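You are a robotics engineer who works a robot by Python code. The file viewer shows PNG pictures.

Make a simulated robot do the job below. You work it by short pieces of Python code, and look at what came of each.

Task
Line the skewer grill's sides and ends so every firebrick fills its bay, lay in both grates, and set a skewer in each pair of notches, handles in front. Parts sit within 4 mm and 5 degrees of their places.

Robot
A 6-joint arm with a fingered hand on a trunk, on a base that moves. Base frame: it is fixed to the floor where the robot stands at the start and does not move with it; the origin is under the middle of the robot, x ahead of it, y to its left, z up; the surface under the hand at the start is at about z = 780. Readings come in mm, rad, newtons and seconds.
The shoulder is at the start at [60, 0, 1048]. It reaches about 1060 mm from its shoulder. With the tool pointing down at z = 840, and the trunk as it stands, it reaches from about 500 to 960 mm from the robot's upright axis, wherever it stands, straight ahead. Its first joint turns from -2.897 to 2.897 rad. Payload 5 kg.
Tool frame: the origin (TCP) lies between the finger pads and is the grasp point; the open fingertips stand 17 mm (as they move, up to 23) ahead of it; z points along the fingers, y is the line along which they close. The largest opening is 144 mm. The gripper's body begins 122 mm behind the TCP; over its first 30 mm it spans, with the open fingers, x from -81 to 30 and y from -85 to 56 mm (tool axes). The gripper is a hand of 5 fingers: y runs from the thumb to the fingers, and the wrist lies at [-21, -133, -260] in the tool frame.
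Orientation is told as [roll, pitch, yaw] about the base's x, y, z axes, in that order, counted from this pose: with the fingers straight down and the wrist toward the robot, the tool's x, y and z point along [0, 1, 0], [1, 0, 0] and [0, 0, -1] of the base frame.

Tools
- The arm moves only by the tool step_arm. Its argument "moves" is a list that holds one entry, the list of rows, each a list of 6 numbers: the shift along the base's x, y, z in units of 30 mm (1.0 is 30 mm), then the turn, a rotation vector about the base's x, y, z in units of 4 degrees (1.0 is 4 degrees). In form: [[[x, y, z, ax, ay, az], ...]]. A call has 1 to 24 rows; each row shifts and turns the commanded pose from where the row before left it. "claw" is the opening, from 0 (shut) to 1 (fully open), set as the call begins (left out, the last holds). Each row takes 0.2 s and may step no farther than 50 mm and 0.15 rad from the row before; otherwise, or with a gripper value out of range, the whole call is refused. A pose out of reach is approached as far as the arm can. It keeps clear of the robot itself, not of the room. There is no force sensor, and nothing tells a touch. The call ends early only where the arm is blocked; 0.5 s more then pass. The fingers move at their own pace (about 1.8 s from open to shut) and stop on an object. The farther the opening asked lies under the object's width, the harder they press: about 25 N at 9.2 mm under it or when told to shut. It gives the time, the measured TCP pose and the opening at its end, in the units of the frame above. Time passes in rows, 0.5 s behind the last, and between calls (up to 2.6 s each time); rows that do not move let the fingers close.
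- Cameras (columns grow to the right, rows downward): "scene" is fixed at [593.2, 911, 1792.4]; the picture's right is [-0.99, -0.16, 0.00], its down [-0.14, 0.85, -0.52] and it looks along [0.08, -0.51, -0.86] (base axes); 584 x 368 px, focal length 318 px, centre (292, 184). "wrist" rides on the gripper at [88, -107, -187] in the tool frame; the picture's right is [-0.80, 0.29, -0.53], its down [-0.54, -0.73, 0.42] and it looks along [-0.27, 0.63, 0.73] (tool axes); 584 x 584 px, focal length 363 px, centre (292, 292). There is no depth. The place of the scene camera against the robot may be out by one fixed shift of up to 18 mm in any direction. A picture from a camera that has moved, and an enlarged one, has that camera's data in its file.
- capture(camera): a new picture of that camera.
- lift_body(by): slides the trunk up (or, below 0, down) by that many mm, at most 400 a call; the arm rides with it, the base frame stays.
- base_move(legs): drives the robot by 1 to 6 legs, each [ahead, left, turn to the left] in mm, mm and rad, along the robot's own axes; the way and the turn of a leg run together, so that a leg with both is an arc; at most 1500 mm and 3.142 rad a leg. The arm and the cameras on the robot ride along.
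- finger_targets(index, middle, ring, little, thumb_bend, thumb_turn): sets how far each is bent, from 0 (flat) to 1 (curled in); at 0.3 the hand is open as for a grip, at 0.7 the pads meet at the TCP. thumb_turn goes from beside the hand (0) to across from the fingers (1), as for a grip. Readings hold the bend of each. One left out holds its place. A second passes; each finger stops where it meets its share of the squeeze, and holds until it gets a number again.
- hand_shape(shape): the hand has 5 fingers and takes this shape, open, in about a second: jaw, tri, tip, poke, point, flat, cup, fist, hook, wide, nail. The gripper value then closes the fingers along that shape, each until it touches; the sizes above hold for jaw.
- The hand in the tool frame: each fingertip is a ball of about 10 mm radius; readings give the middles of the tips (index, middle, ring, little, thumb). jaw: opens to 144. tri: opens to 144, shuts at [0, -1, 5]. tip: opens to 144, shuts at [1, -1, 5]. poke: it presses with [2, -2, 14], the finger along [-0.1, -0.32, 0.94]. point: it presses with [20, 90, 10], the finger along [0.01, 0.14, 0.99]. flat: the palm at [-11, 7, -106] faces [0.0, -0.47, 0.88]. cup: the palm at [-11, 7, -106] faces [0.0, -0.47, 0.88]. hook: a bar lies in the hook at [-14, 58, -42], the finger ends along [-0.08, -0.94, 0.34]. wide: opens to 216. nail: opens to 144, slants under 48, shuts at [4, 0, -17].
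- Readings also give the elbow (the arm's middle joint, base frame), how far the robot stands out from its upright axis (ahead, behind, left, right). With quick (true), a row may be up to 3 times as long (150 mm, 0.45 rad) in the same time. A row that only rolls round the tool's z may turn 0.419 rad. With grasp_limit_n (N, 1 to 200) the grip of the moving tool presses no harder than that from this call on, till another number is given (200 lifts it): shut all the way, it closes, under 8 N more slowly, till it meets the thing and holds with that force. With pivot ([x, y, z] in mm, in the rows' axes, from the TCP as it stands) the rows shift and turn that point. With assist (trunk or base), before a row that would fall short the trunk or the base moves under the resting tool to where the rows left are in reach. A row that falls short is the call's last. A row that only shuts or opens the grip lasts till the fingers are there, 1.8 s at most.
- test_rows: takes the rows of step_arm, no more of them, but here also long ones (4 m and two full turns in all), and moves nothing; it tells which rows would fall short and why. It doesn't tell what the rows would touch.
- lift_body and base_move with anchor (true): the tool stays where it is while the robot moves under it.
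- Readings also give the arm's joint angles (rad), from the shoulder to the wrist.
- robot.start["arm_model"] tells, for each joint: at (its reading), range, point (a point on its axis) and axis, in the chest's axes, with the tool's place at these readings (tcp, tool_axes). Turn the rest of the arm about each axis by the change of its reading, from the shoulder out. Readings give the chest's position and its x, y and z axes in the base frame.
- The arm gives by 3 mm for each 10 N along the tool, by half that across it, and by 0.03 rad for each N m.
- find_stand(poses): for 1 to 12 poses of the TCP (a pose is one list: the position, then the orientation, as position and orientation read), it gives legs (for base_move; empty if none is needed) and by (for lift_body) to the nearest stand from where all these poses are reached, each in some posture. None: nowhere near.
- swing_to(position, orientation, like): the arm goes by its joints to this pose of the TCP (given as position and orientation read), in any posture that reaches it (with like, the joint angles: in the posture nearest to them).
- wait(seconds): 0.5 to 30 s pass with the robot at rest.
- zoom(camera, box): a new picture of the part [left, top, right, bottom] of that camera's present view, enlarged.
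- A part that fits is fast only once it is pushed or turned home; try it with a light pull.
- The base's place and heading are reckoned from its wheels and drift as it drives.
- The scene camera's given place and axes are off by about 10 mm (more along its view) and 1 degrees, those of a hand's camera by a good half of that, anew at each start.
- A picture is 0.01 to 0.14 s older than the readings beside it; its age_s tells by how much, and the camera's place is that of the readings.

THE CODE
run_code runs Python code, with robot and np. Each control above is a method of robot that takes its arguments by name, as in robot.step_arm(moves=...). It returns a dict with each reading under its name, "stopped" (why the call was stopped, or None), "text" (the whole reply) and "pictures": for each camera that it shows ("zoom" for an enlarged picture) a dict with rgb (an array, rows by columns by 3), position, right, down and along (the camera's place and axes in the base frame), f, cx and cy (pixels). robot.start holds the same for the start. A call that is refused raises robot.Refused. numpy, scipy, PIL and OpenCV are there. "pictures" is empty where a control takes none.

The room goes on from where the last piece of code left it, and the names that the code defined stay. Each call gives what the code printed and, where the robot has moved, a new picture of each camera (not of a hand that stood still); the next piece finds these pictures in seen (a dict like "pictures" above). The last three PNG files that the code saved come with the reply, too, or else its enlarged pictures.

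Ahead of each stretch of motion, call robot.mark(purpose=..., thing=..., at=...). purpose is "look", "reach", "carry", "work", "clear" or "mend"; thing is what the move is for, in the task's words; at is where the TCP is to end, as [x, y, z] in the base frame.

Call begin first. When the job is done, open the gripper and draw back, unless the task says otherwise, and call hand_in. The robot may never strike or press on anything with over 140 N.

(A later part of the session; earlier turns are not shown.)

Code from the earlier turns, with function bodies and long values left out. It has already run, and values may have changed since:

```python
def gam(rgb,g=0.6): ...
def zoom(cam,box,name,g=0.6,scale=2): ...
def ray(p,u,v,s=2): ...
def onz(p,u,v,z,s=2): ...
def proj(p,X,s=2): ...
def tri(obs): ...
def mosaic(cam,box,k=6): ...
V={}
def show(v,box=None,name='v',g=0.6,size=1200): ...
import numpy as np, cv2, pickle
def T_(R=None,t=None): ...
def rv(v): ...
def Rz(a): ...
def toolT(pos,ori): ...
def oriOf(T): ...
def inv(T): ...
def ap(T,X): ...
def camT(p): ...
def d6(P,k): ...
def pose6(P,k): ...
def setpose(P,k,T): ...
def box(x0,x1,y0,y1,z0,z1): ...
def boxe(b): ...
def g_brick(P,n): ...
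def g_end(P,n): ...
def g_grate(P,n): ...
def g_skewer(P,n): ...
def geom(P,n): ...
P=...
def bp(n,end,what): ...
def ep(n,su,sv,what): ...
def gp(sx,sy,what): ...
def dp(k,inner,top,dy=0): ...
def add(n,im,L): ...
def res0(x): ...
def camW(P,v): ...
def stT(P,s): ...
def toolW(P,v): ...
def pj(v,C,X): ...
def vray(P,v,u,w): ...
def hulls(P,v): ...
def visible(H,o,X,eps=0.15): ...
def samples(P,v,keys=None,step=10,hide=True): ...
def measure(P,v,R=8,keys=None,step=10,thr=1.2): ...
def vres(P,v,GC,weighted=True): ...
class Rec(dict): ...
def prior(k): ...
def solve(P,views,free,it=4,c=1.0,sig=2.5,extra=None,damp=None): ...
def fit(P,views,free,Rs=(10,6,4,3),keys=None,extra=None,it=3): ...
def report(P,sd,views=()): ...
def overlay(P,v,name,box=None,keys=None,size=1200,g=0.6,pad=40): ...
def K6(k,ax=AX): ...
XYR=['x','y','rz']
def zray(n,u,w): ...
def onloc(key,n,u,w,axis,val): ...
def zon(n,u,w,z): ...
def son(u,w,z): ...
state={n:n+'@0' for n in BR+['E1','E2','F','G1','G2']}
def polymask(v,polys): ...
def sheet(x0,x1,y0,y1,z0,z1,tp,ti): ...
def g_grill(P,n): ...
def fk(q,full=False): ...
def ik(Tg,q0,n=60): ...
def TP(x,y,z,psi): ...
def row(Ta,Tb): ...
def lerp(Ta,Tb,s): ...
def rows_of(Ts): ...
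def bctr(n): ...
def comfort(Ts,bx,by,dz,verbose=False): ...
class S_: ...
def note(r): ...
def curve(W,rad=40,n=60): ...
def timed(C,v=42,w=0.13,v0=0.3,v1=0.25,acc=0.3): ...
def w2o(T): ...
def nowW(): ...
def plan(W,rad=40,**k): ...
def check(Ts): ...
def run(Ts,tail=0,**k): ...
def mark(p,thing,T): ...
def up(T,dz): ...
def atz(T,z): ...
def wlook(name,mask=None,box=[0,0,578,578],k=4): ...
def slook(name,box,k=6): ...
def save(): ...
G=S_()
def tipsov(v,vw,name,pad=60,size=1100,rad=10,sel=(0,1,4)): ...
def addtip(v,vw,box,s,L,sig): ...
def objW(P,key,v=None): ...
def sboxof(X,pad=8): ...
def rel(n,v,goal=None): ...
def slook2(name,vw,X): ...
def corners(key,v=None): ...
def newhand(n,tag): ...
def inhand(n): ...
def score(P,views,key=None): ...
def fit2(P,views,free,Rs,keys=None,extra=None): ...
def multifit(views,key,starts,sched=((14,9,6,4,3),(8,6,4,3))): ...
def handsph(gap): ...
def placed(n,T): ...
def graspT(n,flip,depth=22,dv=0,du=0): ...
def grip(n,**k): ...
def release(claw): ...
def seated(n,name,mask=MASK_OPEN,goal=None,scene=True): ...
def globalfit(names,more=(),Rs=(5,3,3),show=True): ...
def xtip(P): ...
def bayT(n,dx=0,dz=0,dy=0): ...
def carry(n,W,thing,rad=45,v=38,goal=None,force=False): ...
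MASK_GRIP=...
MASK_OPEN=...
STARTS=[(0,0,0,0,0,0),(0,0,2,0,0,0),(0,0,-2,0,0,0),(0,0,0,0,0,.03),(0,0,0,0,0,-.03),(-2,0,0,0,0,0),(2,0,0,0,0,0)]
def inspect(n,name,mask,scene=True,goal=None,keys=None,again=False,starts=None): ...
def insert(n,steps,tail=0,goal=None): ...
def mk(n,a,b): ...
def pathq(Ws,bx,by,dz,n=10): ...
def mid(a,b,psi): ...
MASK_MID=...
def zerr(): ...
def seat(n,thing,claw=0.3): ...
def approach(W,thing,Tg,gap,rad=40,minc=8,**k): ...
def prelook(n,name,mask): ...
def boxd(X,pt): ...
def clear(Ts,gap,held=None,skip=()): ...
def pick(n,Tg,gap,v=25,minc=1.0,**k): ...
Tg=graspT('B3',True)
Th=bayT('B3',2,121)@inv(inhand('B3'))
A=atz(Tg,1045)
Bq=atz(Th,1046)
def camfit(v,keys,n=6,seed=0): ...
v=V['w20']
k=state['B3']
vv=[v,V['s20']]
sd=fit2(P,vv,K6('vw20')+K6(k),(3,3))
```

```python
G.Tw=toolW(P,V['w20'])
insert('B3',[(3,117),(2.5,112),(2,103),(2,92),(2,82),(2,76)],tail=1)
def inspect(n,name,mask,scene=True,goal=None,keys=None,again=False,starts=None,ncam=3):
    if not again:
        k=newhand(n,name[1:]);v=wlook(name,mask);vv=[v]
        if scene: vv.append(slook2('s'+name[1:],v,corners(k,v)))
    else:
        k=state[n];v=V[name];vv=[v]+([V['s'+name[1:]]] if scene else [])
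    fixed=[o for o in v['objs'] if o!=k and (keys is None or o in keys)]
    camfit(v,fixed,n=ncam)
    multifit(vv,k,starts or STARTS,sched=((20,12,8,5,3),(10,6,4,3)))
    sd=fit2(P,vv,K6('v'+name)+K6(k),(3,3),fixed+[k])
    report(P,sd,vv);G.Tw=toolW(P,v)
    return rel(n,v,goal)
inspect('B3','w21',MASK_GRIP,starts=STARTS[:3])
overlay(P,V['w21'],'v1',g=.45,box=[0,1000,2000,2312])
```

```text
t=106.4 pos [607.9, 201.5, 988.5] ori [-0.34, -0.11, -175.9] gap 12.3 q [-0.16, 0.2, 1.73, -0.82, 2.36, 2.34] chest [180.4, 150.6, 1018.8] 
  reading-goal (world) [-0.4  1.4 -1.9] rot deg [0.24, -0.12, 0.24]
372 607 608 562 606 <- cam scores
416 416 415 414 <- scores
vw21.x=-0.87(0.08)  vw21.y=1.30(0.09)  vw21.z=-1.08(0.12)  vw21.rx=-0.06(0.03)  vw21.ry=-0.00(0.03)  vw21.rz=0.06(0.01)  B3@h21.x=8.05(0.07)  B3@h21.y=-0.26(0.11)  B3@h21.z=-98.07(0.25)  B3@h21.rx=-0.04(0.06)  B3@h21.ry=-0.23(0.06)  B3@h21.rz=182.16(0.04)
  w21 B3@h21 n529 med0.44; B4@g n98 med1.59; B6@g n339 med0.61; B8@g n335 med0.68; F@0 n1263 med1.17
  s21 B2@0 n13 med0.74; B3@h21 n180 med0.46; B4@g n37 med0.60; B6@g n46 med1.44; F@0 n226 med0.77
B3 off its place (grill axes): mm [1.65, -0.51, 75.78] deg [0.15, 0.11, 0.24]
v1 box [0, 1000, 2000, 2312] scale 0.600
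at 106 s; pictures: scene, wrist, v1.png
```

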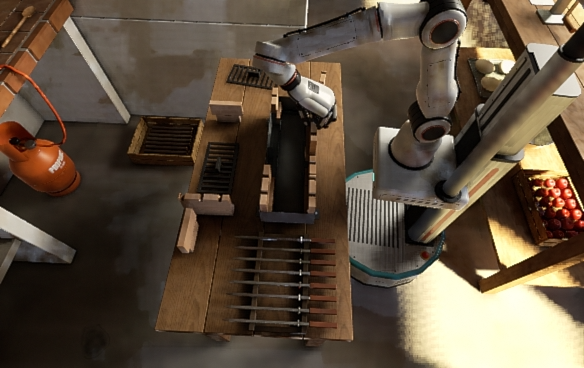

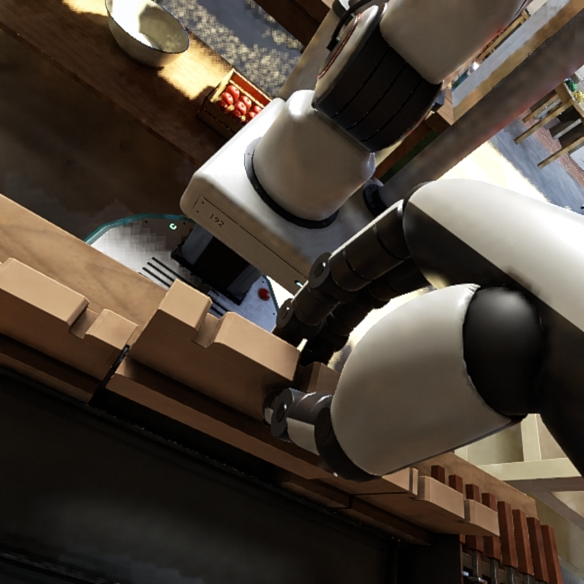

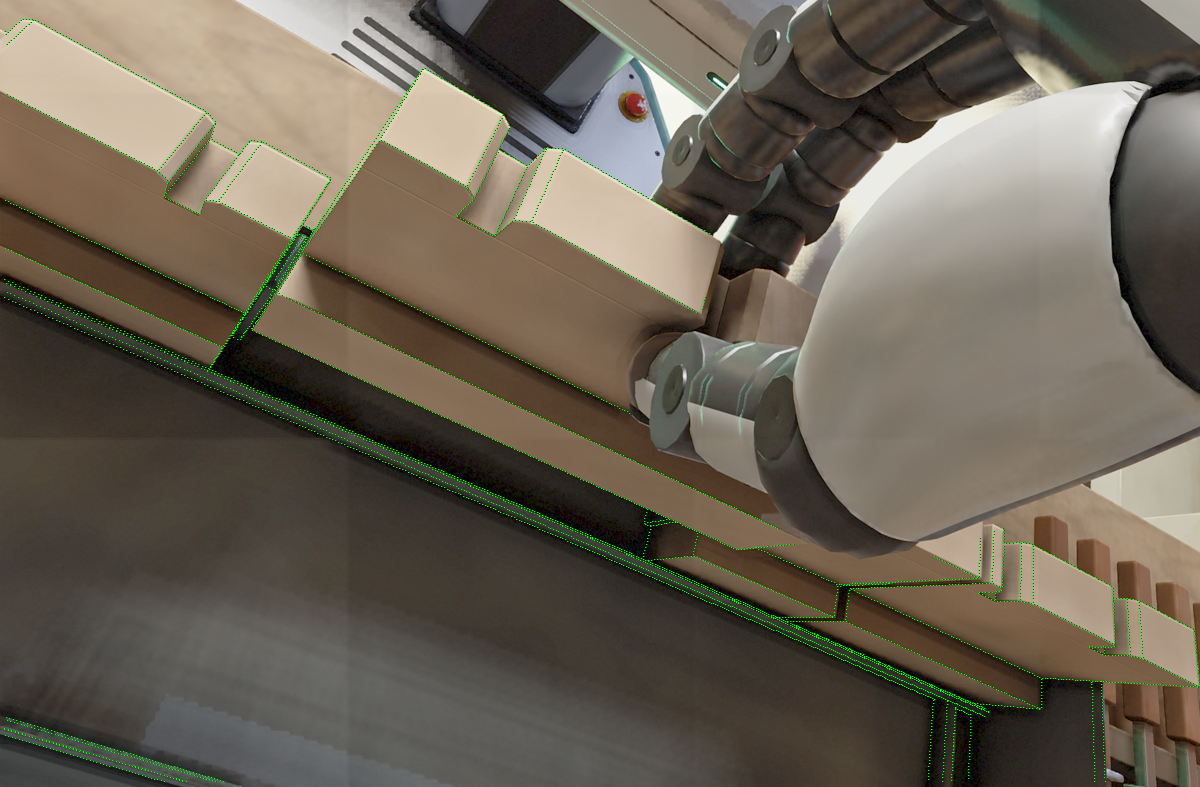

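```python
def seat(n,thing,claw=0.3,first=[(1.2,76),(1.2,73),(1.0,70),(0.8,66),(0.7,62),(0.6,58)]):
    r=insert(n,first)
    if r['stopped'] or zerr()>3: print('CAUGHT at entry');return False
    r=insert(n,[(0.4,51),(0.1,41),(-.1,31),(-.3,22),(-.4,15),(-.3,10),(0,5),(0,1.5),(0,0)])
    if r['stopped'] or zerr()>3.5: print('CAUGHT low');return False
    placed(n,bayT(n,0,1.1));G.Tl=G.Tw
    mark('clear',thing,atz(G.Tl,985));release(claw);return True
def seated(n,name,mask=MASK_OPEN,goal=None,scene=True,ncam=1):
    k=state[n];v=wlook(name,mask);vv=[v]
    if scene: vv.append(slook2('s'+name[1:],v,corners(k,v)))
    camfit(v,[o for o in v['objs'] if o!=k],n=ncam)
    multifit(vv,k,STARTS[:1]);sd=fit2(P,vv,K6('v'+name)+K6(k),(3,3));report(P,sd,vv)
    return rel(n,v,goal)
if seat('B3','firebrick (175 mm)',0.28,first=[(1.2,73),(1.0,70),(0.8,66),(0.7,62),(0.6,58)]):
    d,w=seated('B3','w22',MASK_MID)
    if abs(d[2])<2.5:
        G.Tw=G.Tl
        Tg=graspT('B2',True);Tpre=up(Tg,55);print(np.degrees(oriOf(Tg)))
        if approach([atz(G.Tl,980),atz(Tpre,975),Tpre],'firebrick (100 mm)',Tg,40,rad=[25,30]):
            v=prelook('B2','w23',MASK_MID);overlay(P,v,'v1',g=.55)
```

```text
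t=107.8 pos [607.4, 202.7, 970.9] ori [0.06, -0.17, -176.3] gap 12.2 q [-0.16, 0.21, 1.76, -0.77, 2.28, 2.4] chest [180.5, 150.6, 1018.8] 
  reading-goal (world) [ 0.7  2.7 -1.2] rot deg [-0.09, -0.05, -0.14]
t=109.8 pos [606.4, 201.7, 914.3] ori [0.06, -0.11, -176.24] gap 13.0 q [-0.16, 0.27, 1.84, -0.65, 2.08, 2.52] chest [180.3, 150.5, 1018.9] 
  reading-goal (world) [0.3 1.7 0.2] rot deg [-0.09, -0.1, -0.08]
t=111.5 pos [606.7, 201.3, 912.3] ori [0.11, -0.17, -176.3] gap 38.7 q [-0.16, 0.27, 1.84, -0.64, 2.07, 2.52] chest [180.2, 150.5, 1018.8] 
278 581 581 <- cam scores
325 321 <- scores
vw22.x=-0.48(0.04)  vw22.y=1.73(0.06)  vw22.z=-1.24(0.11)  vw22.rx=0.00(0.03)  vw22.ry=0.05(0.03)  vw22.rz=-0.04(0.01)  B3@g.x=-83.78(0.10)  B3@g.y=-28.88(0.20)  B3@g.z=34.70(0.21)  B3@g.rx=0.09(0.11)  B3@g.ry=-0.36(0.06)  B3@g.rz=-0.55(0.07)
  w22 B3@g n447 med0.34; B4@g n93 med1.43; B6@g n422 med0.68; B8@g n348 med0.51; F@0 n1084 med1.42
  s22 B3@g n156 med0.61; B4@g n74 med0.57; B6@g n38 med0.81; B8@g n17 med1.41; F@0 n240 med0.75
B3 off its place (grill axes): mm [0.35, 0.92, 1.75] deg [0.09, -0.36, -0.55]
[  0.    0.  177.9]
clearance hand {} table 137 
rows 13 ikerr 0.0 qmin [-0.16, 0.19, 1.58, -1.07, 2.07, 1.92] qmax [0.48, 0.39, 1.84, -0.65, 2.31, 2.52] max dq 0.11
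every row is in reach
t=115.2 pos [604.9, -119.7, 933.3] ori [0.17, 0.06, 178.08] gap 38.7 q [0.47, 0.39, 1.62, -1.0, 2.14, 2.0] chest [179.8, 150.2, 1018.6] 
  reading-goal (world) [ 0.4  2.6 -1.4] rot deg [-0.18, -0.03, 0.18]
656 644 <- cam scores
vw23.x=-1.15(0.06)  vw23.y=-0.07(0.07)  vw23.z=-0.83(0.12)  vw23.rx=0.00(0.03)  vw23.ry=-0.12(0.04)  vw23.rz=-0.17(0.01)
  w23 B2@0 n365 med0.33
  object shift [0.0, -0.02, -0.06]
v1 box [0, 0, 2312, 2312] scale 0.519
at 115 s; pictures: scene, wrist, v1.png
```

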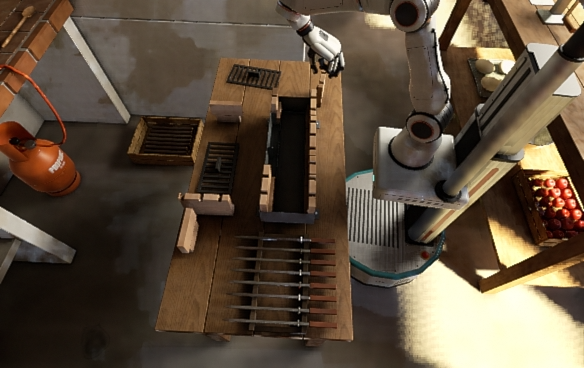

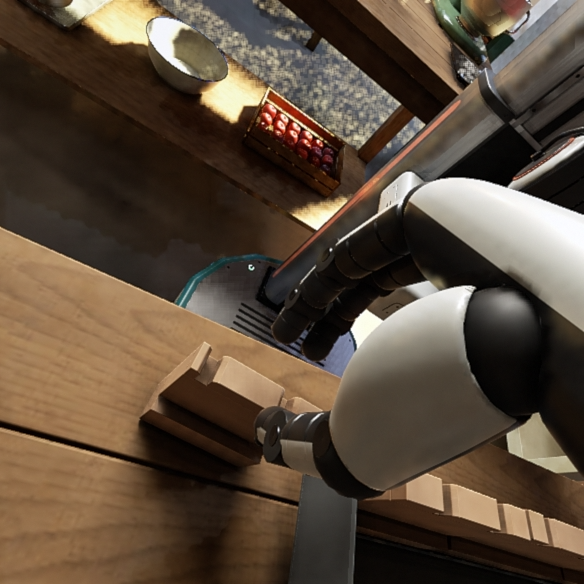

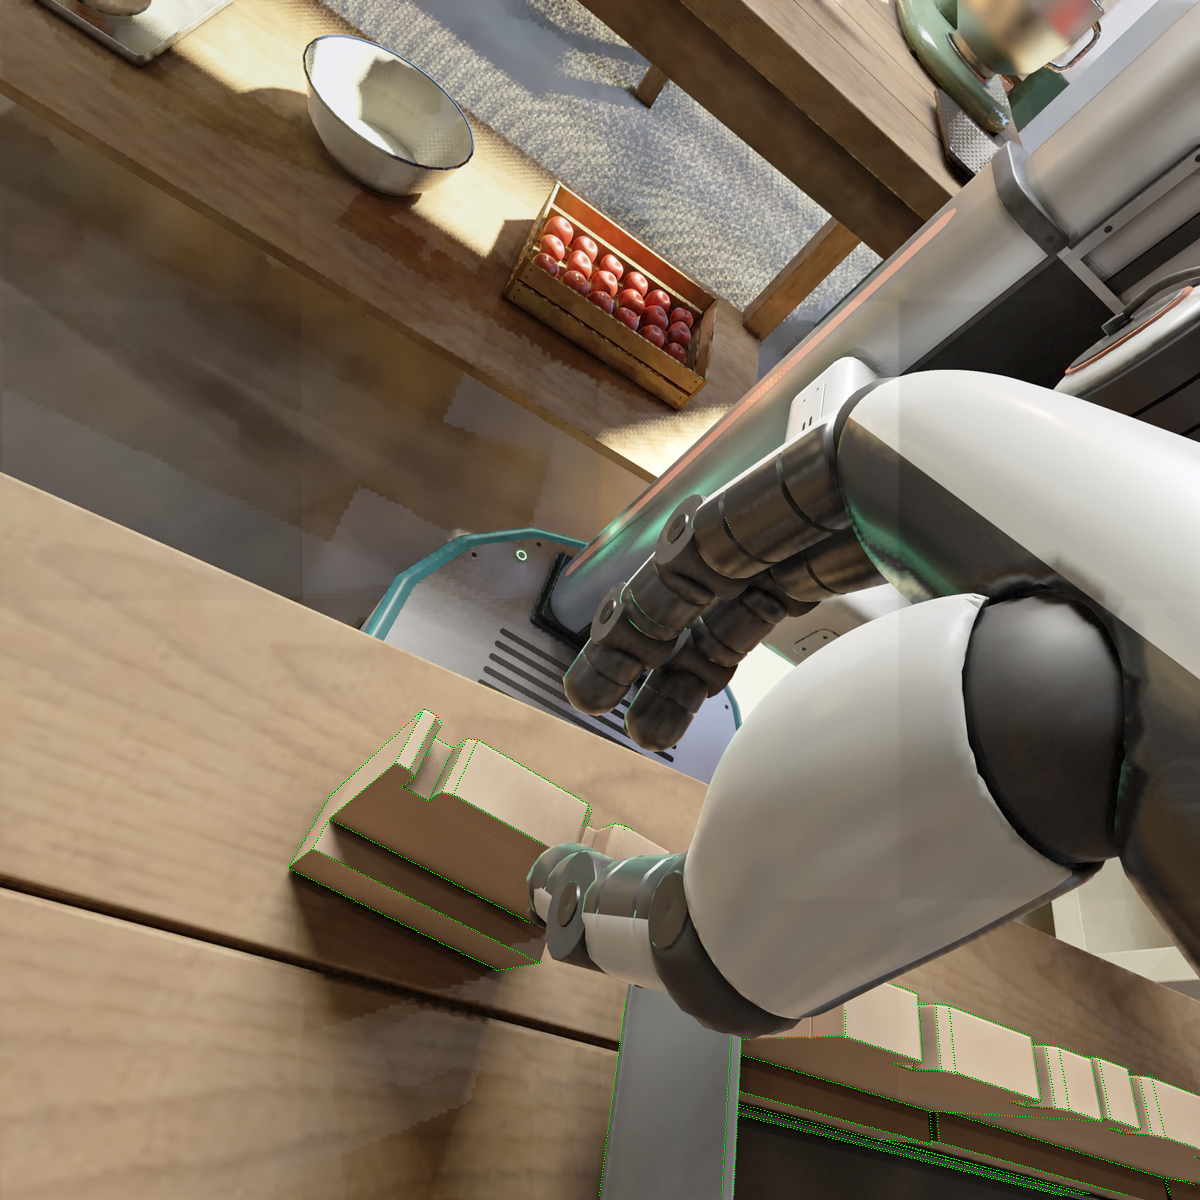

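```python
Tg=graspT('B2',True);print(Tg[:3,3],G.Tw[:3,3])
pick('B2',Tg,39)
Th=bayT('B2',2.5,80,-1.5)@inv(inhand('B2'));print(Th[:3,3],np.degrees(oriOf(Th)))
A=atz(Tg,1048);Bq=atz(Th,1045)
if carry('B2',[A,mid(A,Bq,-88),Bq,Th],'firebrick (100 mm)',rad=[30,1,10],v=36):
    inspect('B2','w24',MASK_GRIP)
    overlay(P,V['w24'],'v1',g=.5,box=[0,600,2312,2312])
```

```text
[ 603.4 -123.5  879.4] [ 603.4 -122.6  933.9]
clearance hand {'B2': 9.6} table 82 
t=116.5 pos [605.6, -123.1, 879.4] ori [-0.29, 0.4, 177.9] gap 38.7 q [0.48, 0.45, 1.67, -0.9, 1.98, 2.11] chest [179.9, 150.1, 1018.7] 
  reading-goal (world) [ 1.  -0.8 -0.3] rot deg [0.27, -0.39, 0.07]
[[11.7, 30.8, 5.6], [-13.0, 30.6, 6.3], [-35.8, -9.9, -77.7], [-51.3, -11.8, -88.5], [0.4, -32.5, 4.2]]
t=118.2 pos [604.6, -122.0, 878.9] ori [-0.29, 0.4, 177.96] gap 14.9 q [0.48, 0.45, 1.67, -0.9, 1.98, 2.12] chest [179.9, 150.1, 1018.6] 
[[12.2, 16.4, 4.4], [-11.4, 16.4, 4.4], [-34.6, -9.9, -85.3], [-51.0, -9.8, -94.2], [-0.2, -19.1, 4.3]] [0.67, 0.67, 0.98, 1.0, 0.65, 1.0]
[743.7 295.5 992.3] [0. 0. 6.]
clearance hand {} table 113 load {'B3': 18.7, 'B5': 7.0, 'B6': 18.5, 'F': 10.3}
rows 34 ikerr 0.0 qmin [-0.32, -0.21, 1.46, -1.32, 0.64, 0.12] qmax [0.47, 0.45, 2.08, -0.38, 2.54, 2.12] max dq 0.18
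every row is in reach
t=122.4 pos [673.4, 82.8, 1046.3] ori [-0.69, 0.11, -90.99] gap 15.1 q [-0.16, -0.07, 1.9, -1.19, 1.78, 1.3] chest [180.7, 149.6, 1018.5] 
t=126.7 pos [745.4, 298.4, 993.4] ori [-0.34, 0.11, 6.02] gap 14.8 q [-0.29, -0.12, 2.08, -0.39, 0.64, 0.18] chest [180.7, 149.9, 1018.5] 
  reading-goal (world) [0.8 1.6 0.7] rot deg [-0.36, 0.1, 0.01]
[[12.7, 15.7, 4.3], [-11.4, 16.4, 4.4], [-36.6, -6.2, -92.8], [-51.8, -8.1, -100.3], [0.4, -19.5, 4.2]]
1218 1323 1322 1354 731 <- cam scores
362 362 363 363 363 364 365 363 <- scores
vw24.x=1.56(0.06)  vw24.y=0.89(0.04)  vw24.z=-0.96(0.06)  vw24.rx=-0.03(0.02)  vw24.ry=0.00(0.01)  vw24.rz=-0.07(0.01)  B2@h24.x=9.38(0.09)  B2@h24.y=-0.04(0.10)  B2@h24.z=-96.42(0.33)  B2@h24.rx=-0.32(0.06)  B2@h24.ry=0.24(0.07)  B2@h24.rz=-180.97(0.07)
  w24 B1@g n252 med0.87; B2@h24 n374 med0.25; B4@g n76 med0.35; B5@g n340 med0.66; B7@0 n425 med0.48; E2@0 n250 med0.52; F@0 n1348 med0.94; G1@0 n196 med0.31; G2@0 n187 med0.33
  s24 B1@g n10 med1.19; B2@h24 n139 med0.46; B3@g n164 med0.41; B4@g n64 med0.66; B5@g n23 med0.55; B6@g n20 med0.73; B8@g n3 med1.47; F@0 n374 med0.60
B2 off its place (grill axes): mm [-3.92, -0.79, 80.78] deg [0.08, -0.12, -1.07]
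v1 box [0, 600, 2312, 2312] scale 0.519
at 127 s; pictures: scene, wrist, v1.png
```

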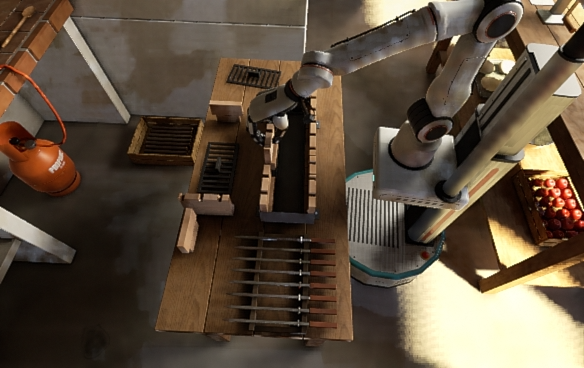

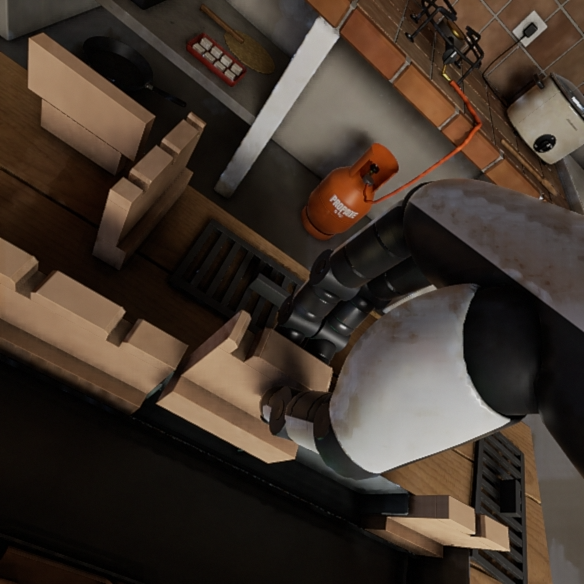

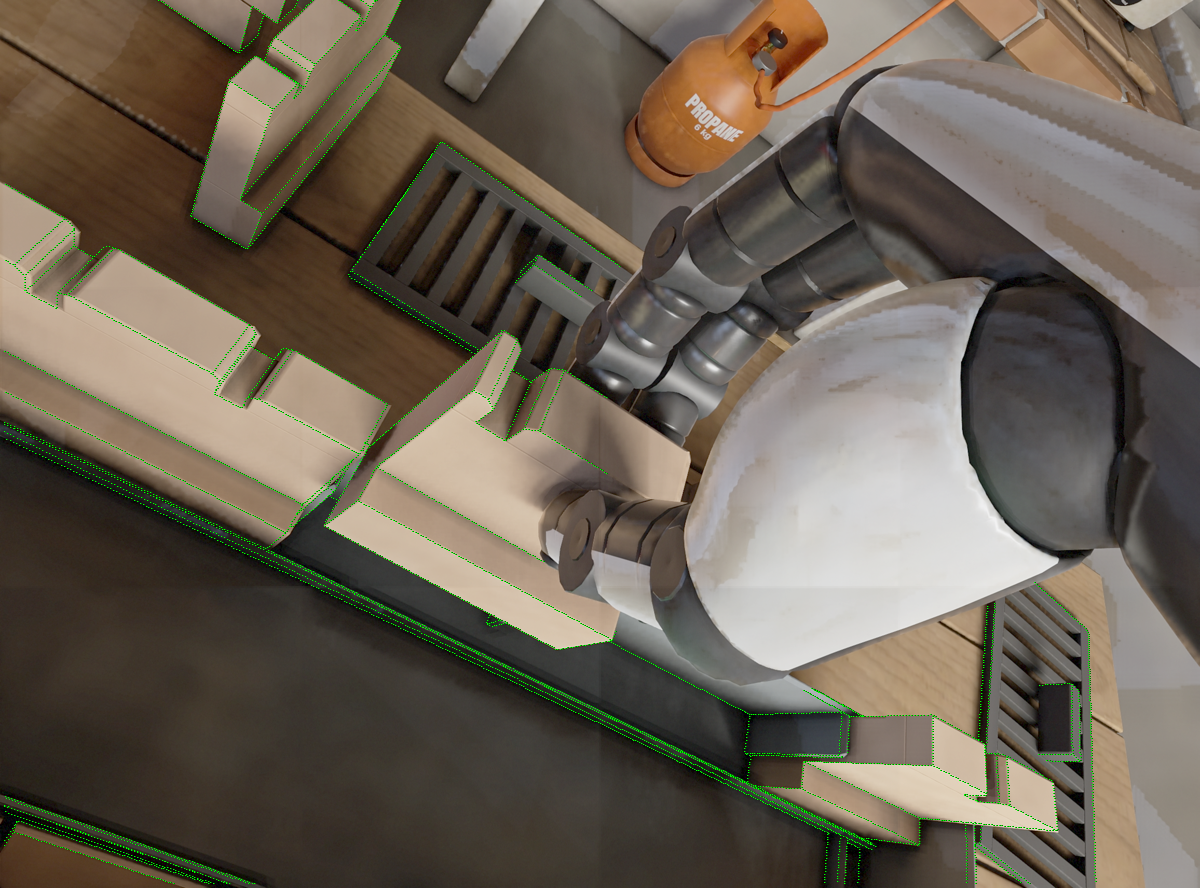

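```python
if seat('B2','firebrick (100 mm)',0.28):
    d,w=seated('B2','w25',MASK_MID)
show(V['w11'],box=(0,700,900,2000),name='v1',g=.55)
show(V['w12'],box=(0,1000,700,1900),name='v2',g=.55)
show(V['s0'],box=(400,1350,1150,2050),name='v3',g=.55)
```

```text
t=128.4 pos [746.6, 297.8, 969.7] ori [-0.34, 0.17, 7.1] gap 14.8 q [-0.29, -0.09, 2.11, -0.37, 0.57, 0.18] chest [180.8, 150.0, 1018.5] 
  reading-goal (world) [-0.2 -0.7 -0.9] rot deg [-0.03, -0.06, 0.13]
t=130.4 pos [749.3, 298.5, 913.5] ori [-0.46, 0.11, 6.88] gap 12.7 q [-0.29, -0.01, 2.18, -0.41, 0.41, 0.31] chest [180.7, 150.0, 1018.6] 
  reading-goal (world) [ 1.9 -0.1  0.9] rot deg [-0.13, -0.13, -0.09]
t=132.1 pos [747.8, 297.2, 911.7] ori [-0.46, 0.23, 6.88] gap 38.3 q [-0.29, -0.01, 2.18, -0.41, 0.41, 0.31] chest [180.6, 149.9, 1018.5] 
1198 1232 1232 <- cam scores
244 204 <- scores
vw25.x=0.53(0.05)  vw25.y=-0.35(0.02)  vw25.z=-0.27(0.04)  vw25.rx=-0.10(0.01)  vw25.ry=-0.05(0.01)  vw25.rz=-0.06(0.01)  B2@g.x=83.38(0.15)  B2@g.y=52.32(0.18)  B2@g.z=33.84(0.27)  B2@g.rx=0.11(0.08)  B2@g.ry=0.07(0.09)  B2@g.rz=179.84(0.14)
  w25 B1@g n226 med1.03; B2@g n281 med0.39; B4@g n6 med0.64; B5@g n438 med0.63; B7@0 n474 med0.57; E2@0 n185 med0.38; F@0 n1249 med0.74; G1@0 n105 med1.54; G2@0 n187 med0.37
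  s25 B2@g n112 med0.29; B3@g n115 med0.58; B4@g n94 med0.52; B5@g n84 med0.35; B6@g n1 med2.67; B8@g n52 med0.76; F@0 n346 med0.75
B2 off its place (grill axes): mm [-0.75, -0.14, 0.89] deg [-0.11, -0.07, -0.16]
v1 scale 0.9230769230769231
v2 scale 1.3333333333333333
v3 scale 1.6
at 132 s; pictures: scene, wrist, v1.png, v2.png, v3.png
```

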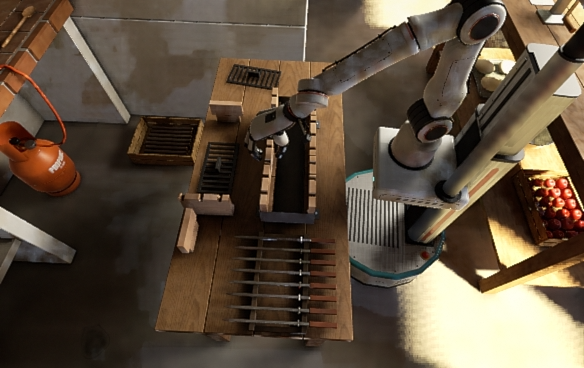

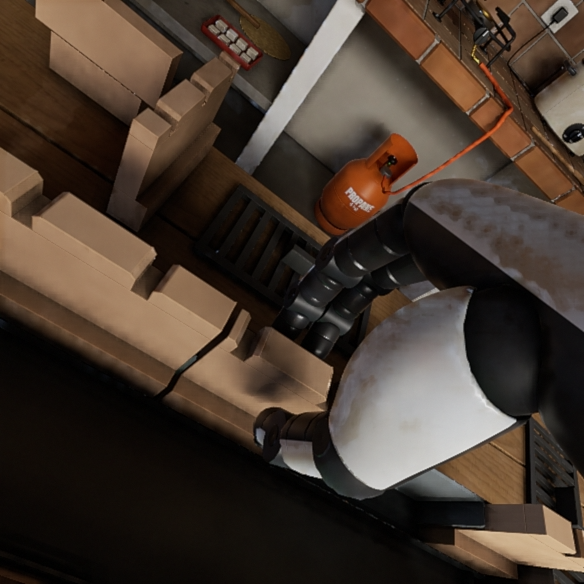

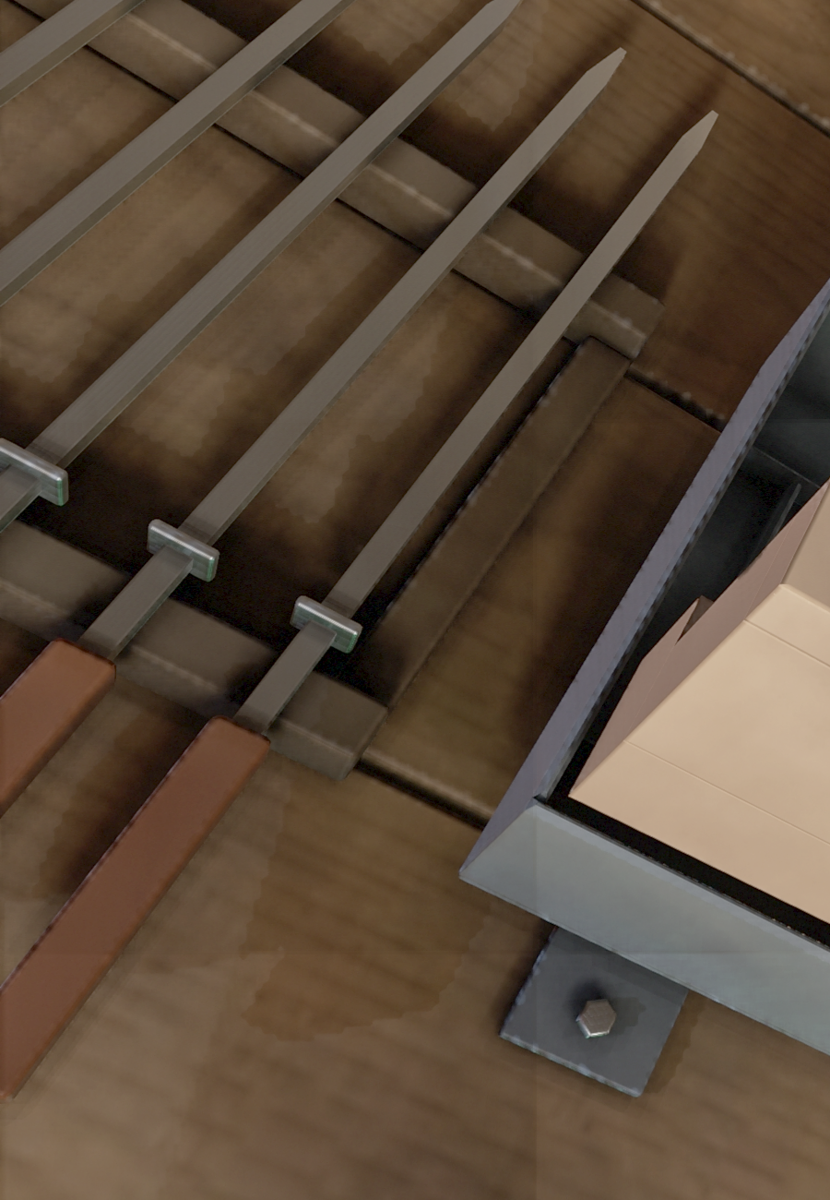

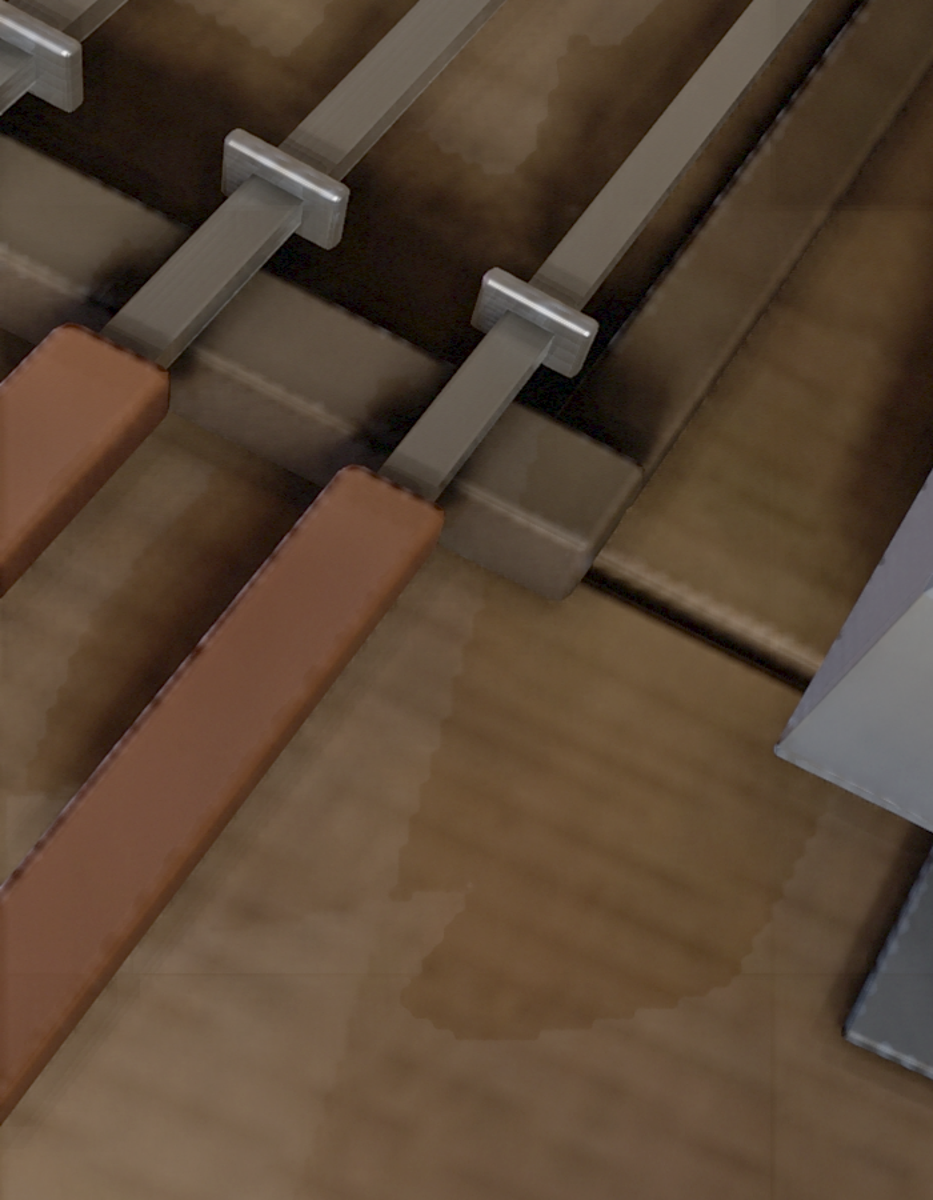

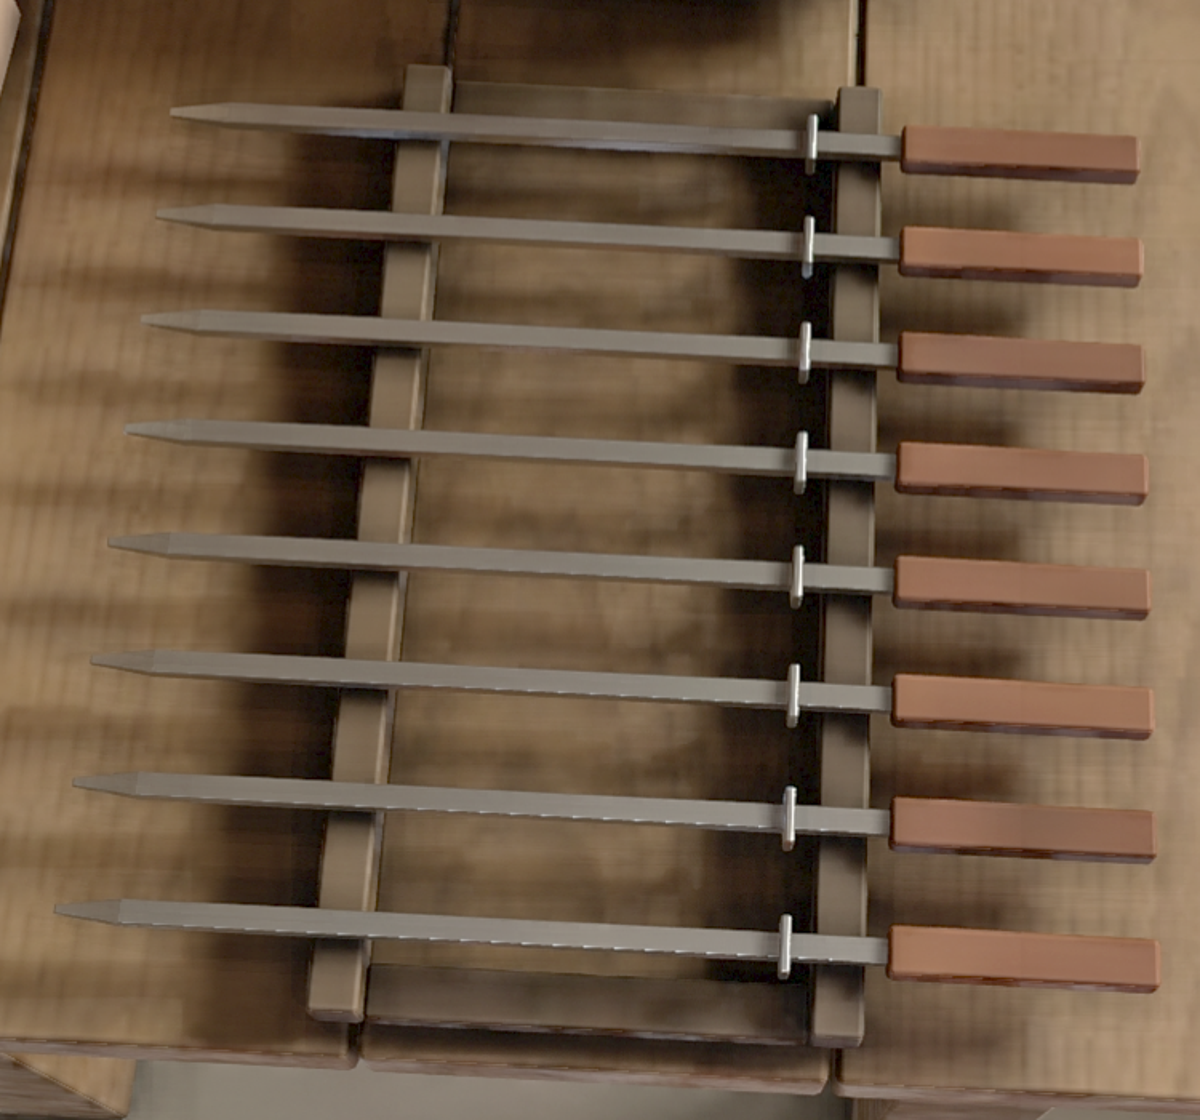

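```python
def tri2(obs):
    A=np.zeros((3,3));b=np.zeros(3);R=[]
    for v,u,w in obs:
        o,d=vray(P,v,u,w);M=np.eye(3)-np.outer(d,d);A+=M;b+=M@o;R.append((o,M))
    X=np.linalg.solve(A,b);return X,round(max(np.linalg.norm(M@(X-o)) for o,M in R),1)
a=lambda u,w:(V['w11'],u/.92308,700+w/.92308);b=lambda u,w:(V['s0'],400+u/1.6,1350+w/1.6)
for nm,o in {'tip':[a(714,114),b(171,112)],'collar':[a(329,613),b(812,136)],'h1':[a(218,717),b(902,160)],'h2':[a(270,738),b(904,126)],'rackfar':[a(662,307),b(408,65)],'racknear':[a(388,710),b(840,88)],'racknear2':[a(354,752),b(880,89)]}.items():
    X,e=tri2(o);print(nm,X,e,'h',round(X[2]-P['tz'],1))
def s0on(u,w,h):
    o,d=vray(P,*b(u,w));return o+d*(h+P['tz']-o[2])/d[2]
for h in (36,):
    print([s0on(u,w,h) for u,w in[(902,143),(1138,152),(888,950),(1160,960),(55,909),(310,1012),(862,1035)]])
```

```text
tip [813.2 566.9 810.4] 0.2 h 27.7
collar [596.4 544.4 818.4] 0.0 h 35.7
h1 [565.  546.7 814.5] 0.3 h 31.7
h2 [566.2 535.1 816.3] 0.1 h 33.6
rackfar [737.6 536.2 805.9] 0.5 h 23.1
racknear [589.4 519.8 803.6] 0.0 h 20.8
racknear2 [575.9 519.3 806.9] 0.2 h 24.2
[array([566.1, 542.2, 818.8]), array([487.1, 533. , 818.8]), array([540. , 791.7, 818.8]), array([460.3, 782.3, 818.8]), array([785.2, 818.1, 818.8]), array([704.7, 833.9, 818.8]), array([544.7, 815.6, 818.8])]
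at 132 s; pictures: none, as the robot has not moved
```

```python
lib8=r'''
def g_skewer(P,n):
    hl,hw,hh,bw,bh,bl,c0,ct,cw,tl,tw=[P[k] for k in('shl','shw','shh','sbw','sbh','sbl','sc0','sct','scw','stl','stw')]
    a=box(-hl,0,-hw/2,hw/2,-hh/2,hh/2);b=box(0,bl-tl,-bw/2,bw/2,-bh/2,bh/2);c=box(c0,c0+ct,-cw/2,cw/2,-P['sch']/2,P['sch']/2)
    t=np.vstack([b[4:],box(bl,bl,-tw/2,tw/2,-tw/2,tw/2)[4:]])
    return [a,b,c,t],np.array(boxe(a)+boxe(b)[8:]+boxe(c)[:8]+boxe(t)[8:]+[boxe(t)[6],boxe(t)[7]],float)
def g_rack(P,n):
    s,w,h,L=P['ks']/2,P['kw']/2,P['kh'],P['kL']/2
    A=[box(x-w,x+w,-L,L,0,h) for x in(-s,s)]
    return A+[box(-s+w,s-w,y*(L-5),y*(L-20),0,10) for y in(-1,1)],np.array(sum([[e for i,e in enumerate(boxe(a)) if i in(5,7,9,11)] for a in A],[]),float)
def geom(P,n):
    return {'B':g_brick,'E':g_end,'F':g_grill,'G':g_grate,'S':g_skewer,'R':g_rack}[n[0]](P,n)
'''
open('lib8.py','w').write(lib8);exec(lib8)
P.update(shl=79.5,shw=12,shh=12,sbw=7,sbh=7,sbl=249,sc0=29,sct=3,scw=18,sch=16,stl=22,stw=2,ks=149,kw=15,kh=24,kL=150)
SK=['S%d'%i for i in range(8)]
p0=np.array([565.8,540.9]);p7=s0on(888,950,33.5)[:2]+[0,0.5]
for i,n in enumerate(SK):
    p=p0+(p7-p0)*i/7;P.update({n+'@0.x':p[0],n+'@0.y':p[1],n+'@0.z':27.5,n+'@0.rz':np.radians(6)});state[n]=n+'@0'
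c=(p0+p7)/2+ (15.5+74.5)*np.array([np.cos(.1047),np.sin(.1047)])
P.update({'R@0.x':c[0],'R@0.y':c[1],'R@0.rz':np.radians(6)});state['R']='R@0'
SV=[V[k] for k in('s0','w7','w10','w11','w12','w14','w15')]
new=[n+'@0' for n in SK]+['R@0']
for v in SV: v['objs']=[o for o in v['objs'] if o not in new]+new
sshape=['shl','shw','shh','sbw','sbh','sbl','sc0','sct','scw','sch','stl','stw']
def xz(P): return np.array([(P[n+'@0.z']-P['S0@0.z'])/0.05 for n in SK[1:]])
sd=fit2(P,SV,sshape+['ks','kw','kh','kL']+sum([K6(n+'@0',['x','y','z','rz']) for n in SK],[])+K6('R@0',XYR),(9,7,5,4,3,3),keys=new,extra=xz)
report(P,sd,SV)
overlay(P,V['w11'],'v1',g=.55,box=[0,500,900,2000]);overlay(P,V['s0'],'v2',g=.55,box=[400,1350,1150,2050])
```

```text
shl=77.57(0.38)  shw=12.67(0.07)  shh=14.39(0.44)  sbw=7.00(0.03)  sbh=6.90(0.07)  sbl=249.98(0.26)  sc0=30.42(0.15)  sct=2.75(0.12)  scw=16.15(0.25)  sch=15.08(0.41)  stl=19.87(0.48)  stw=2.50(0.12)  ks=149.70(0.18)  kw=13.08(0.10)  kh=23.51(0.23)  kL=149.73(7.16)  S0@0.x=564.74(0.13)  S0@0.y=541.11(0.04)  S0@0.z=27.35(0.06)  S0@0.rz=5.91(0.01)  S1@0.x=561.03(0.13)  S1@0.y=576.55(0.06)  S1@0.z=27.35(0.07)  S1@0.rz=5.99(0.02)  S2@0.x=557.19(0.16)  S2@0.y=612.74(0.08)  S2@0.z=27.38(0.07)  S2@0.rz=5.88(0.02)  S3@0.x=553.40(0.28)  S3@0.y=648.40(0.09)  S3@0.z=27.37(0.07)  S3@0.rz=5.90(0.02)  S4@0.x=549.69(0.39)  S4@0.y=684.01(0.13)  S4@0.z=27.35(0.07)  S4@0.rz=5.93(0.04)  S5@0.x=545.93(0.39)  S5@0.y=719.73(0.16)  S5@0.z=27.34(0.07)  S5@0.rz=5.91(0.05)  S6@0.x=542.18(0.41)  S6@0.y=755.44(0.17)  S6@0.z=27.34(0.07)  S6@0.rz=5.91(0.05)  S7@0.x=538.37(0.51)  S7@0.y=791.06(0.19)  S7@0.z=27.35(0.08)  S7@0.rz=6.06(0.08)  R@0.x=641.44(0.40)  R@0.y=676.70(3.60)  R@0.rz=5.99(0.07)
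  s0 S0@0 n188 med0.33; S1@0 n187 med0.30; S2@0 n191 med0.35; S3@0 n196 med0.30; S4@0 n200 med0.35; S5@0 n202 med0.41; S6@0 n209 med0.56; S7@0 n214 med0.46; R@0 n99 med0.30
  w7 S0@0 n222 med0.73; S1@0 n178 med0.55; S2@0 n128 med0.73; S3@0 n72 med0.58; S4@0 n12 med0.26; R@0 n24 med0.17
  w10 S0@0 n67 med0.26; S1@0 n79 med0.23; S2@0 n96 med0.40; S3@0 n96 med0.40
  w11 S0@0 n399 med1.04; S1@0 n330 med0.48; S2@0 n262 med0.82; S3@0 n204 med0.62; S4@0 n155 med0.45; S5@0 n104 med0.29; S6@0 n39 med0.35; R@0 n96 med0.25
  w12 S0@0 n448 med1.30; S1@0 n353 med1.76; S2@0 n283 med0.92; S3@0 n220 med0.59; S4@0 n168 med0.29; S5@0 n107 med0.23; S6@0 n32 med0.52; R@0 n104 med0.22
  w14 S0@0 n268 med0.96; S1@0 n184 med0.31; S2@0 n101 med0.44; S3@0 n26 med0.17; R@0 n6 med0.96
  w15 S0@0 n310 med3.19; S1@0 n208 med2.83; S2@0 n105 med1.67; S3@0 n16 med1.06; R@0 n3 med0.22
v1 box [0, 500, 900, 2000] scale 0.800
v2 box [400, 1350, 1150, 2050] scale 1.600
at 132 s; pictures: v1.png, v2.png
```

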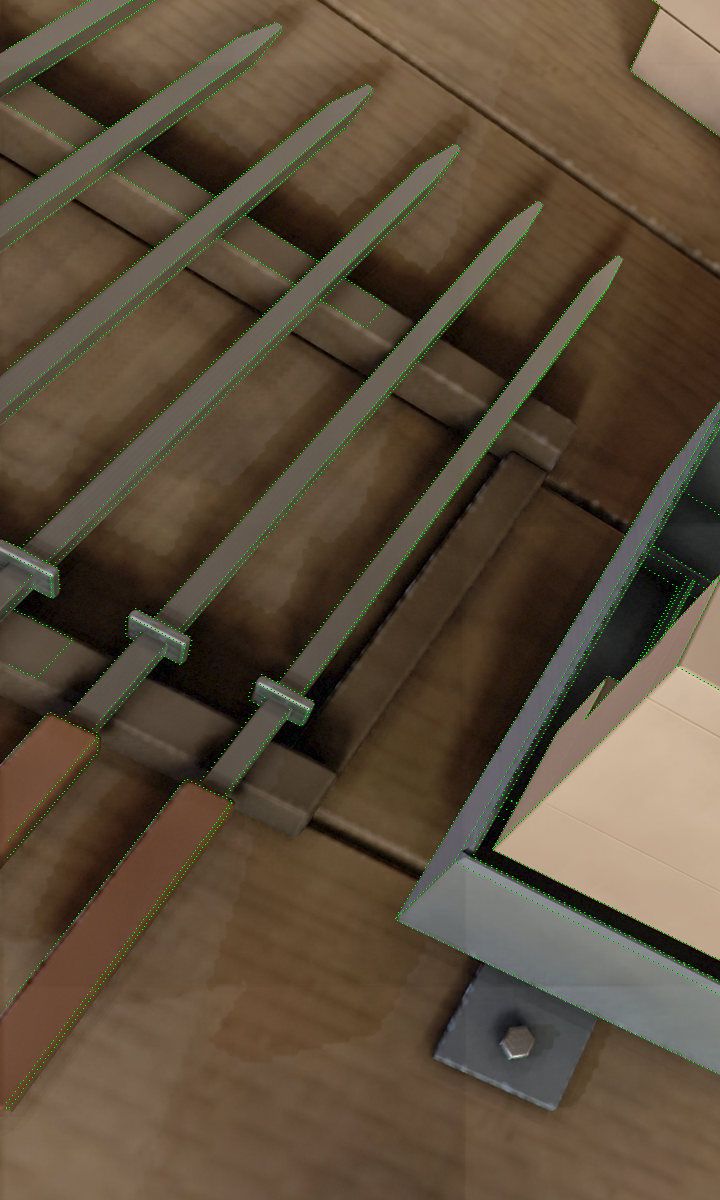

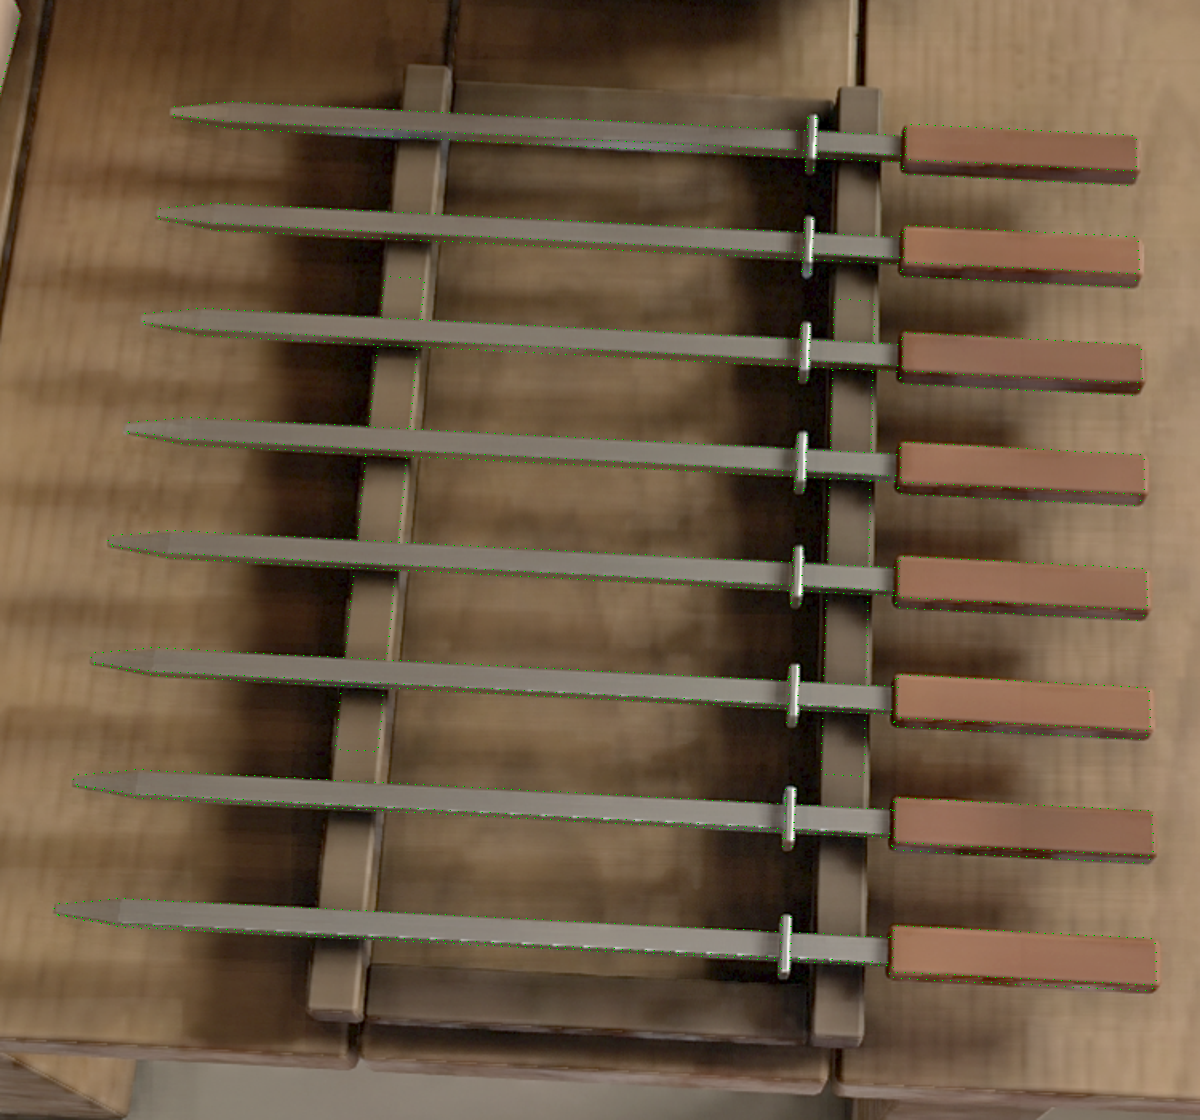

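```python
P['kL']=302;P['R@0.y']=675.5;P['R@0.x']=641.6
TF=objW(P,'F@0');tk={}
tk['B7']=mk('B7',96.6,6)
for n,a,b,y in [('E1',-84,-84,-242),('E2',6,-84,242),('E2x',6,96,242)]:
    p=bctr(n[:2]);g=ap(TF,[0,y,0]);tk[n]=[TP(*p,872,a),TP(*p,1030,a),TP(*g[:2],1030,b),TP(*g[:2],905,b)]
for n,a,b,y in [('G1R',-93,6,-115),('G1L',-93,6,115),('G1Lx',-93,-174,115),('G2L',6,6,115),('G2R',6,6,-115)]:
    p=bctr(n[:2]);g=ap(TF,[0,y,0]);tk[n]=[TP(*p,809,a),TP(*p,975,a),TP(*g[:2],975,b),TP(*g[:2],882,b)]
for n,a in[('S',-84),('Sx',96)]:
    tk[n+'p']=[TP(654,550,815,a),TP(627,800,815,a),TP(627,800,950,a)]
    tk[n+'g']=[TP(699,28,960,a),TP(699,28,925,a),TP(677,237,925,a),TP(655,446,925,a)]
print('station',*['%5s'%k for k in tk])
for st in [(180,150,-30),(180,250,-30),(180,300,-30),(200,250,-30),(200,300,-30),(220,250,-30),(220,300,-30),(200,350,-30),(200,280,30),(150,420,-30),(120,450,-30),(100,500,-30)]:
    print(st,*['%5.2f'%comfort(Ts,*st) for Ts in tk.values()])
```

```text
station    B7    E1    E2   E2x   G1R   G1L  G1Lx   G2L   G2R    Sp    Sg   Sxp   Sxg
(180, 150, -30) -1.00  0.28  0.07  0.07  0.01  0.07  0.22 -0.03 -0.03 -1.00  0.42  0.50  0.03
(180, 250, -30) -1.00  0.26  0.34  0.34 -1.00 -1.00 -1.00 -0.06 -0.04 -1.00  0.40  0.45 -0.16
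(180, 300, -30) -0.22  0.20  0.27  0.27 -1.00 -1.00 -1.00 -0.07 -0.02  0.03  0.37  0.46 -0.26
(200, 250, -30)  0.13  0.40  0.31  0.31  0.13 -0.05  0.16 -0.08 -0.08 -1.00  0.34  0.42 -0.18
(200, 300, -30)  0.20  0.38  0.24  0.24 -1.00 -1.00 -1.00 -0.06 -0.05  0.11  0.31  0.40 -0.28
(220, 250, -30)  0.16  0.34  0.28  0.28  0.08 -0.08  0.29 -0.11 -0.11 -1.00  0.29  0.38 -0.19
(220, 300, -30)  0.24  0.40  0.21  0.21  0.06 -0.10  0.06 -0.10 -0.08  0.17  0.25  0.33 -0.29
(200, 350, -30)  0.22  0.30  0.17  0.17 -1.00 -1.00 -1.00 -0.05 -0.00  0.40  0.29  0.36 -0.39
(200, 280, 30)  0.07  0.38  0.15  0.15  0.12 -0.30  0.18 -0.30 -0.18  0.25  0.26  0.34 -0.19
(150, 420, -30) -1.00 -1.00  0.20  0.20 -1.00 -1.00 -1.00  0.07  0.15  0.53  0.45  0.40 -1.00
(120, 450, -30) -1.00 -1.00  0.25  0.25 -1.00 -1.00 -1.00  0.11  0.24  0.56  0.52  0.37 -1.00
(100, 500, -30) -1.00 -1.00  0.28  0.23 -1.00 -1.00 -1.00  0.18  0.36  0.55  0.55  0.30 -1.00
at 132 s; pictures: none, as the robot has not moved
```

```python
vs=slook('sx',[335,105,475,225],k=6);show(vs,name='v1',g=.6)
o,d=vray(P,V['s0'],651/.5714,215/.5714);A=o+d*(P['tz']-o[2])/d[2];o,d=vray(P,V['s0'],695/.5714,1166/.5714);Bb=o+d*(P['tz']-o[2])/d[2];print('edge',A,Bb)
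print(G.r['stands out'],G.r['chest position'])
```

```text
v1 scale 1.4285714285714286
edge [ 534.4 -380.3  782.8] [409.2 810.6 782.8]
[655.0, 319.0, 319.0, 319.0] [180.6, 149.9, 1018.5]
at 132 s; pictures: v1.png
```

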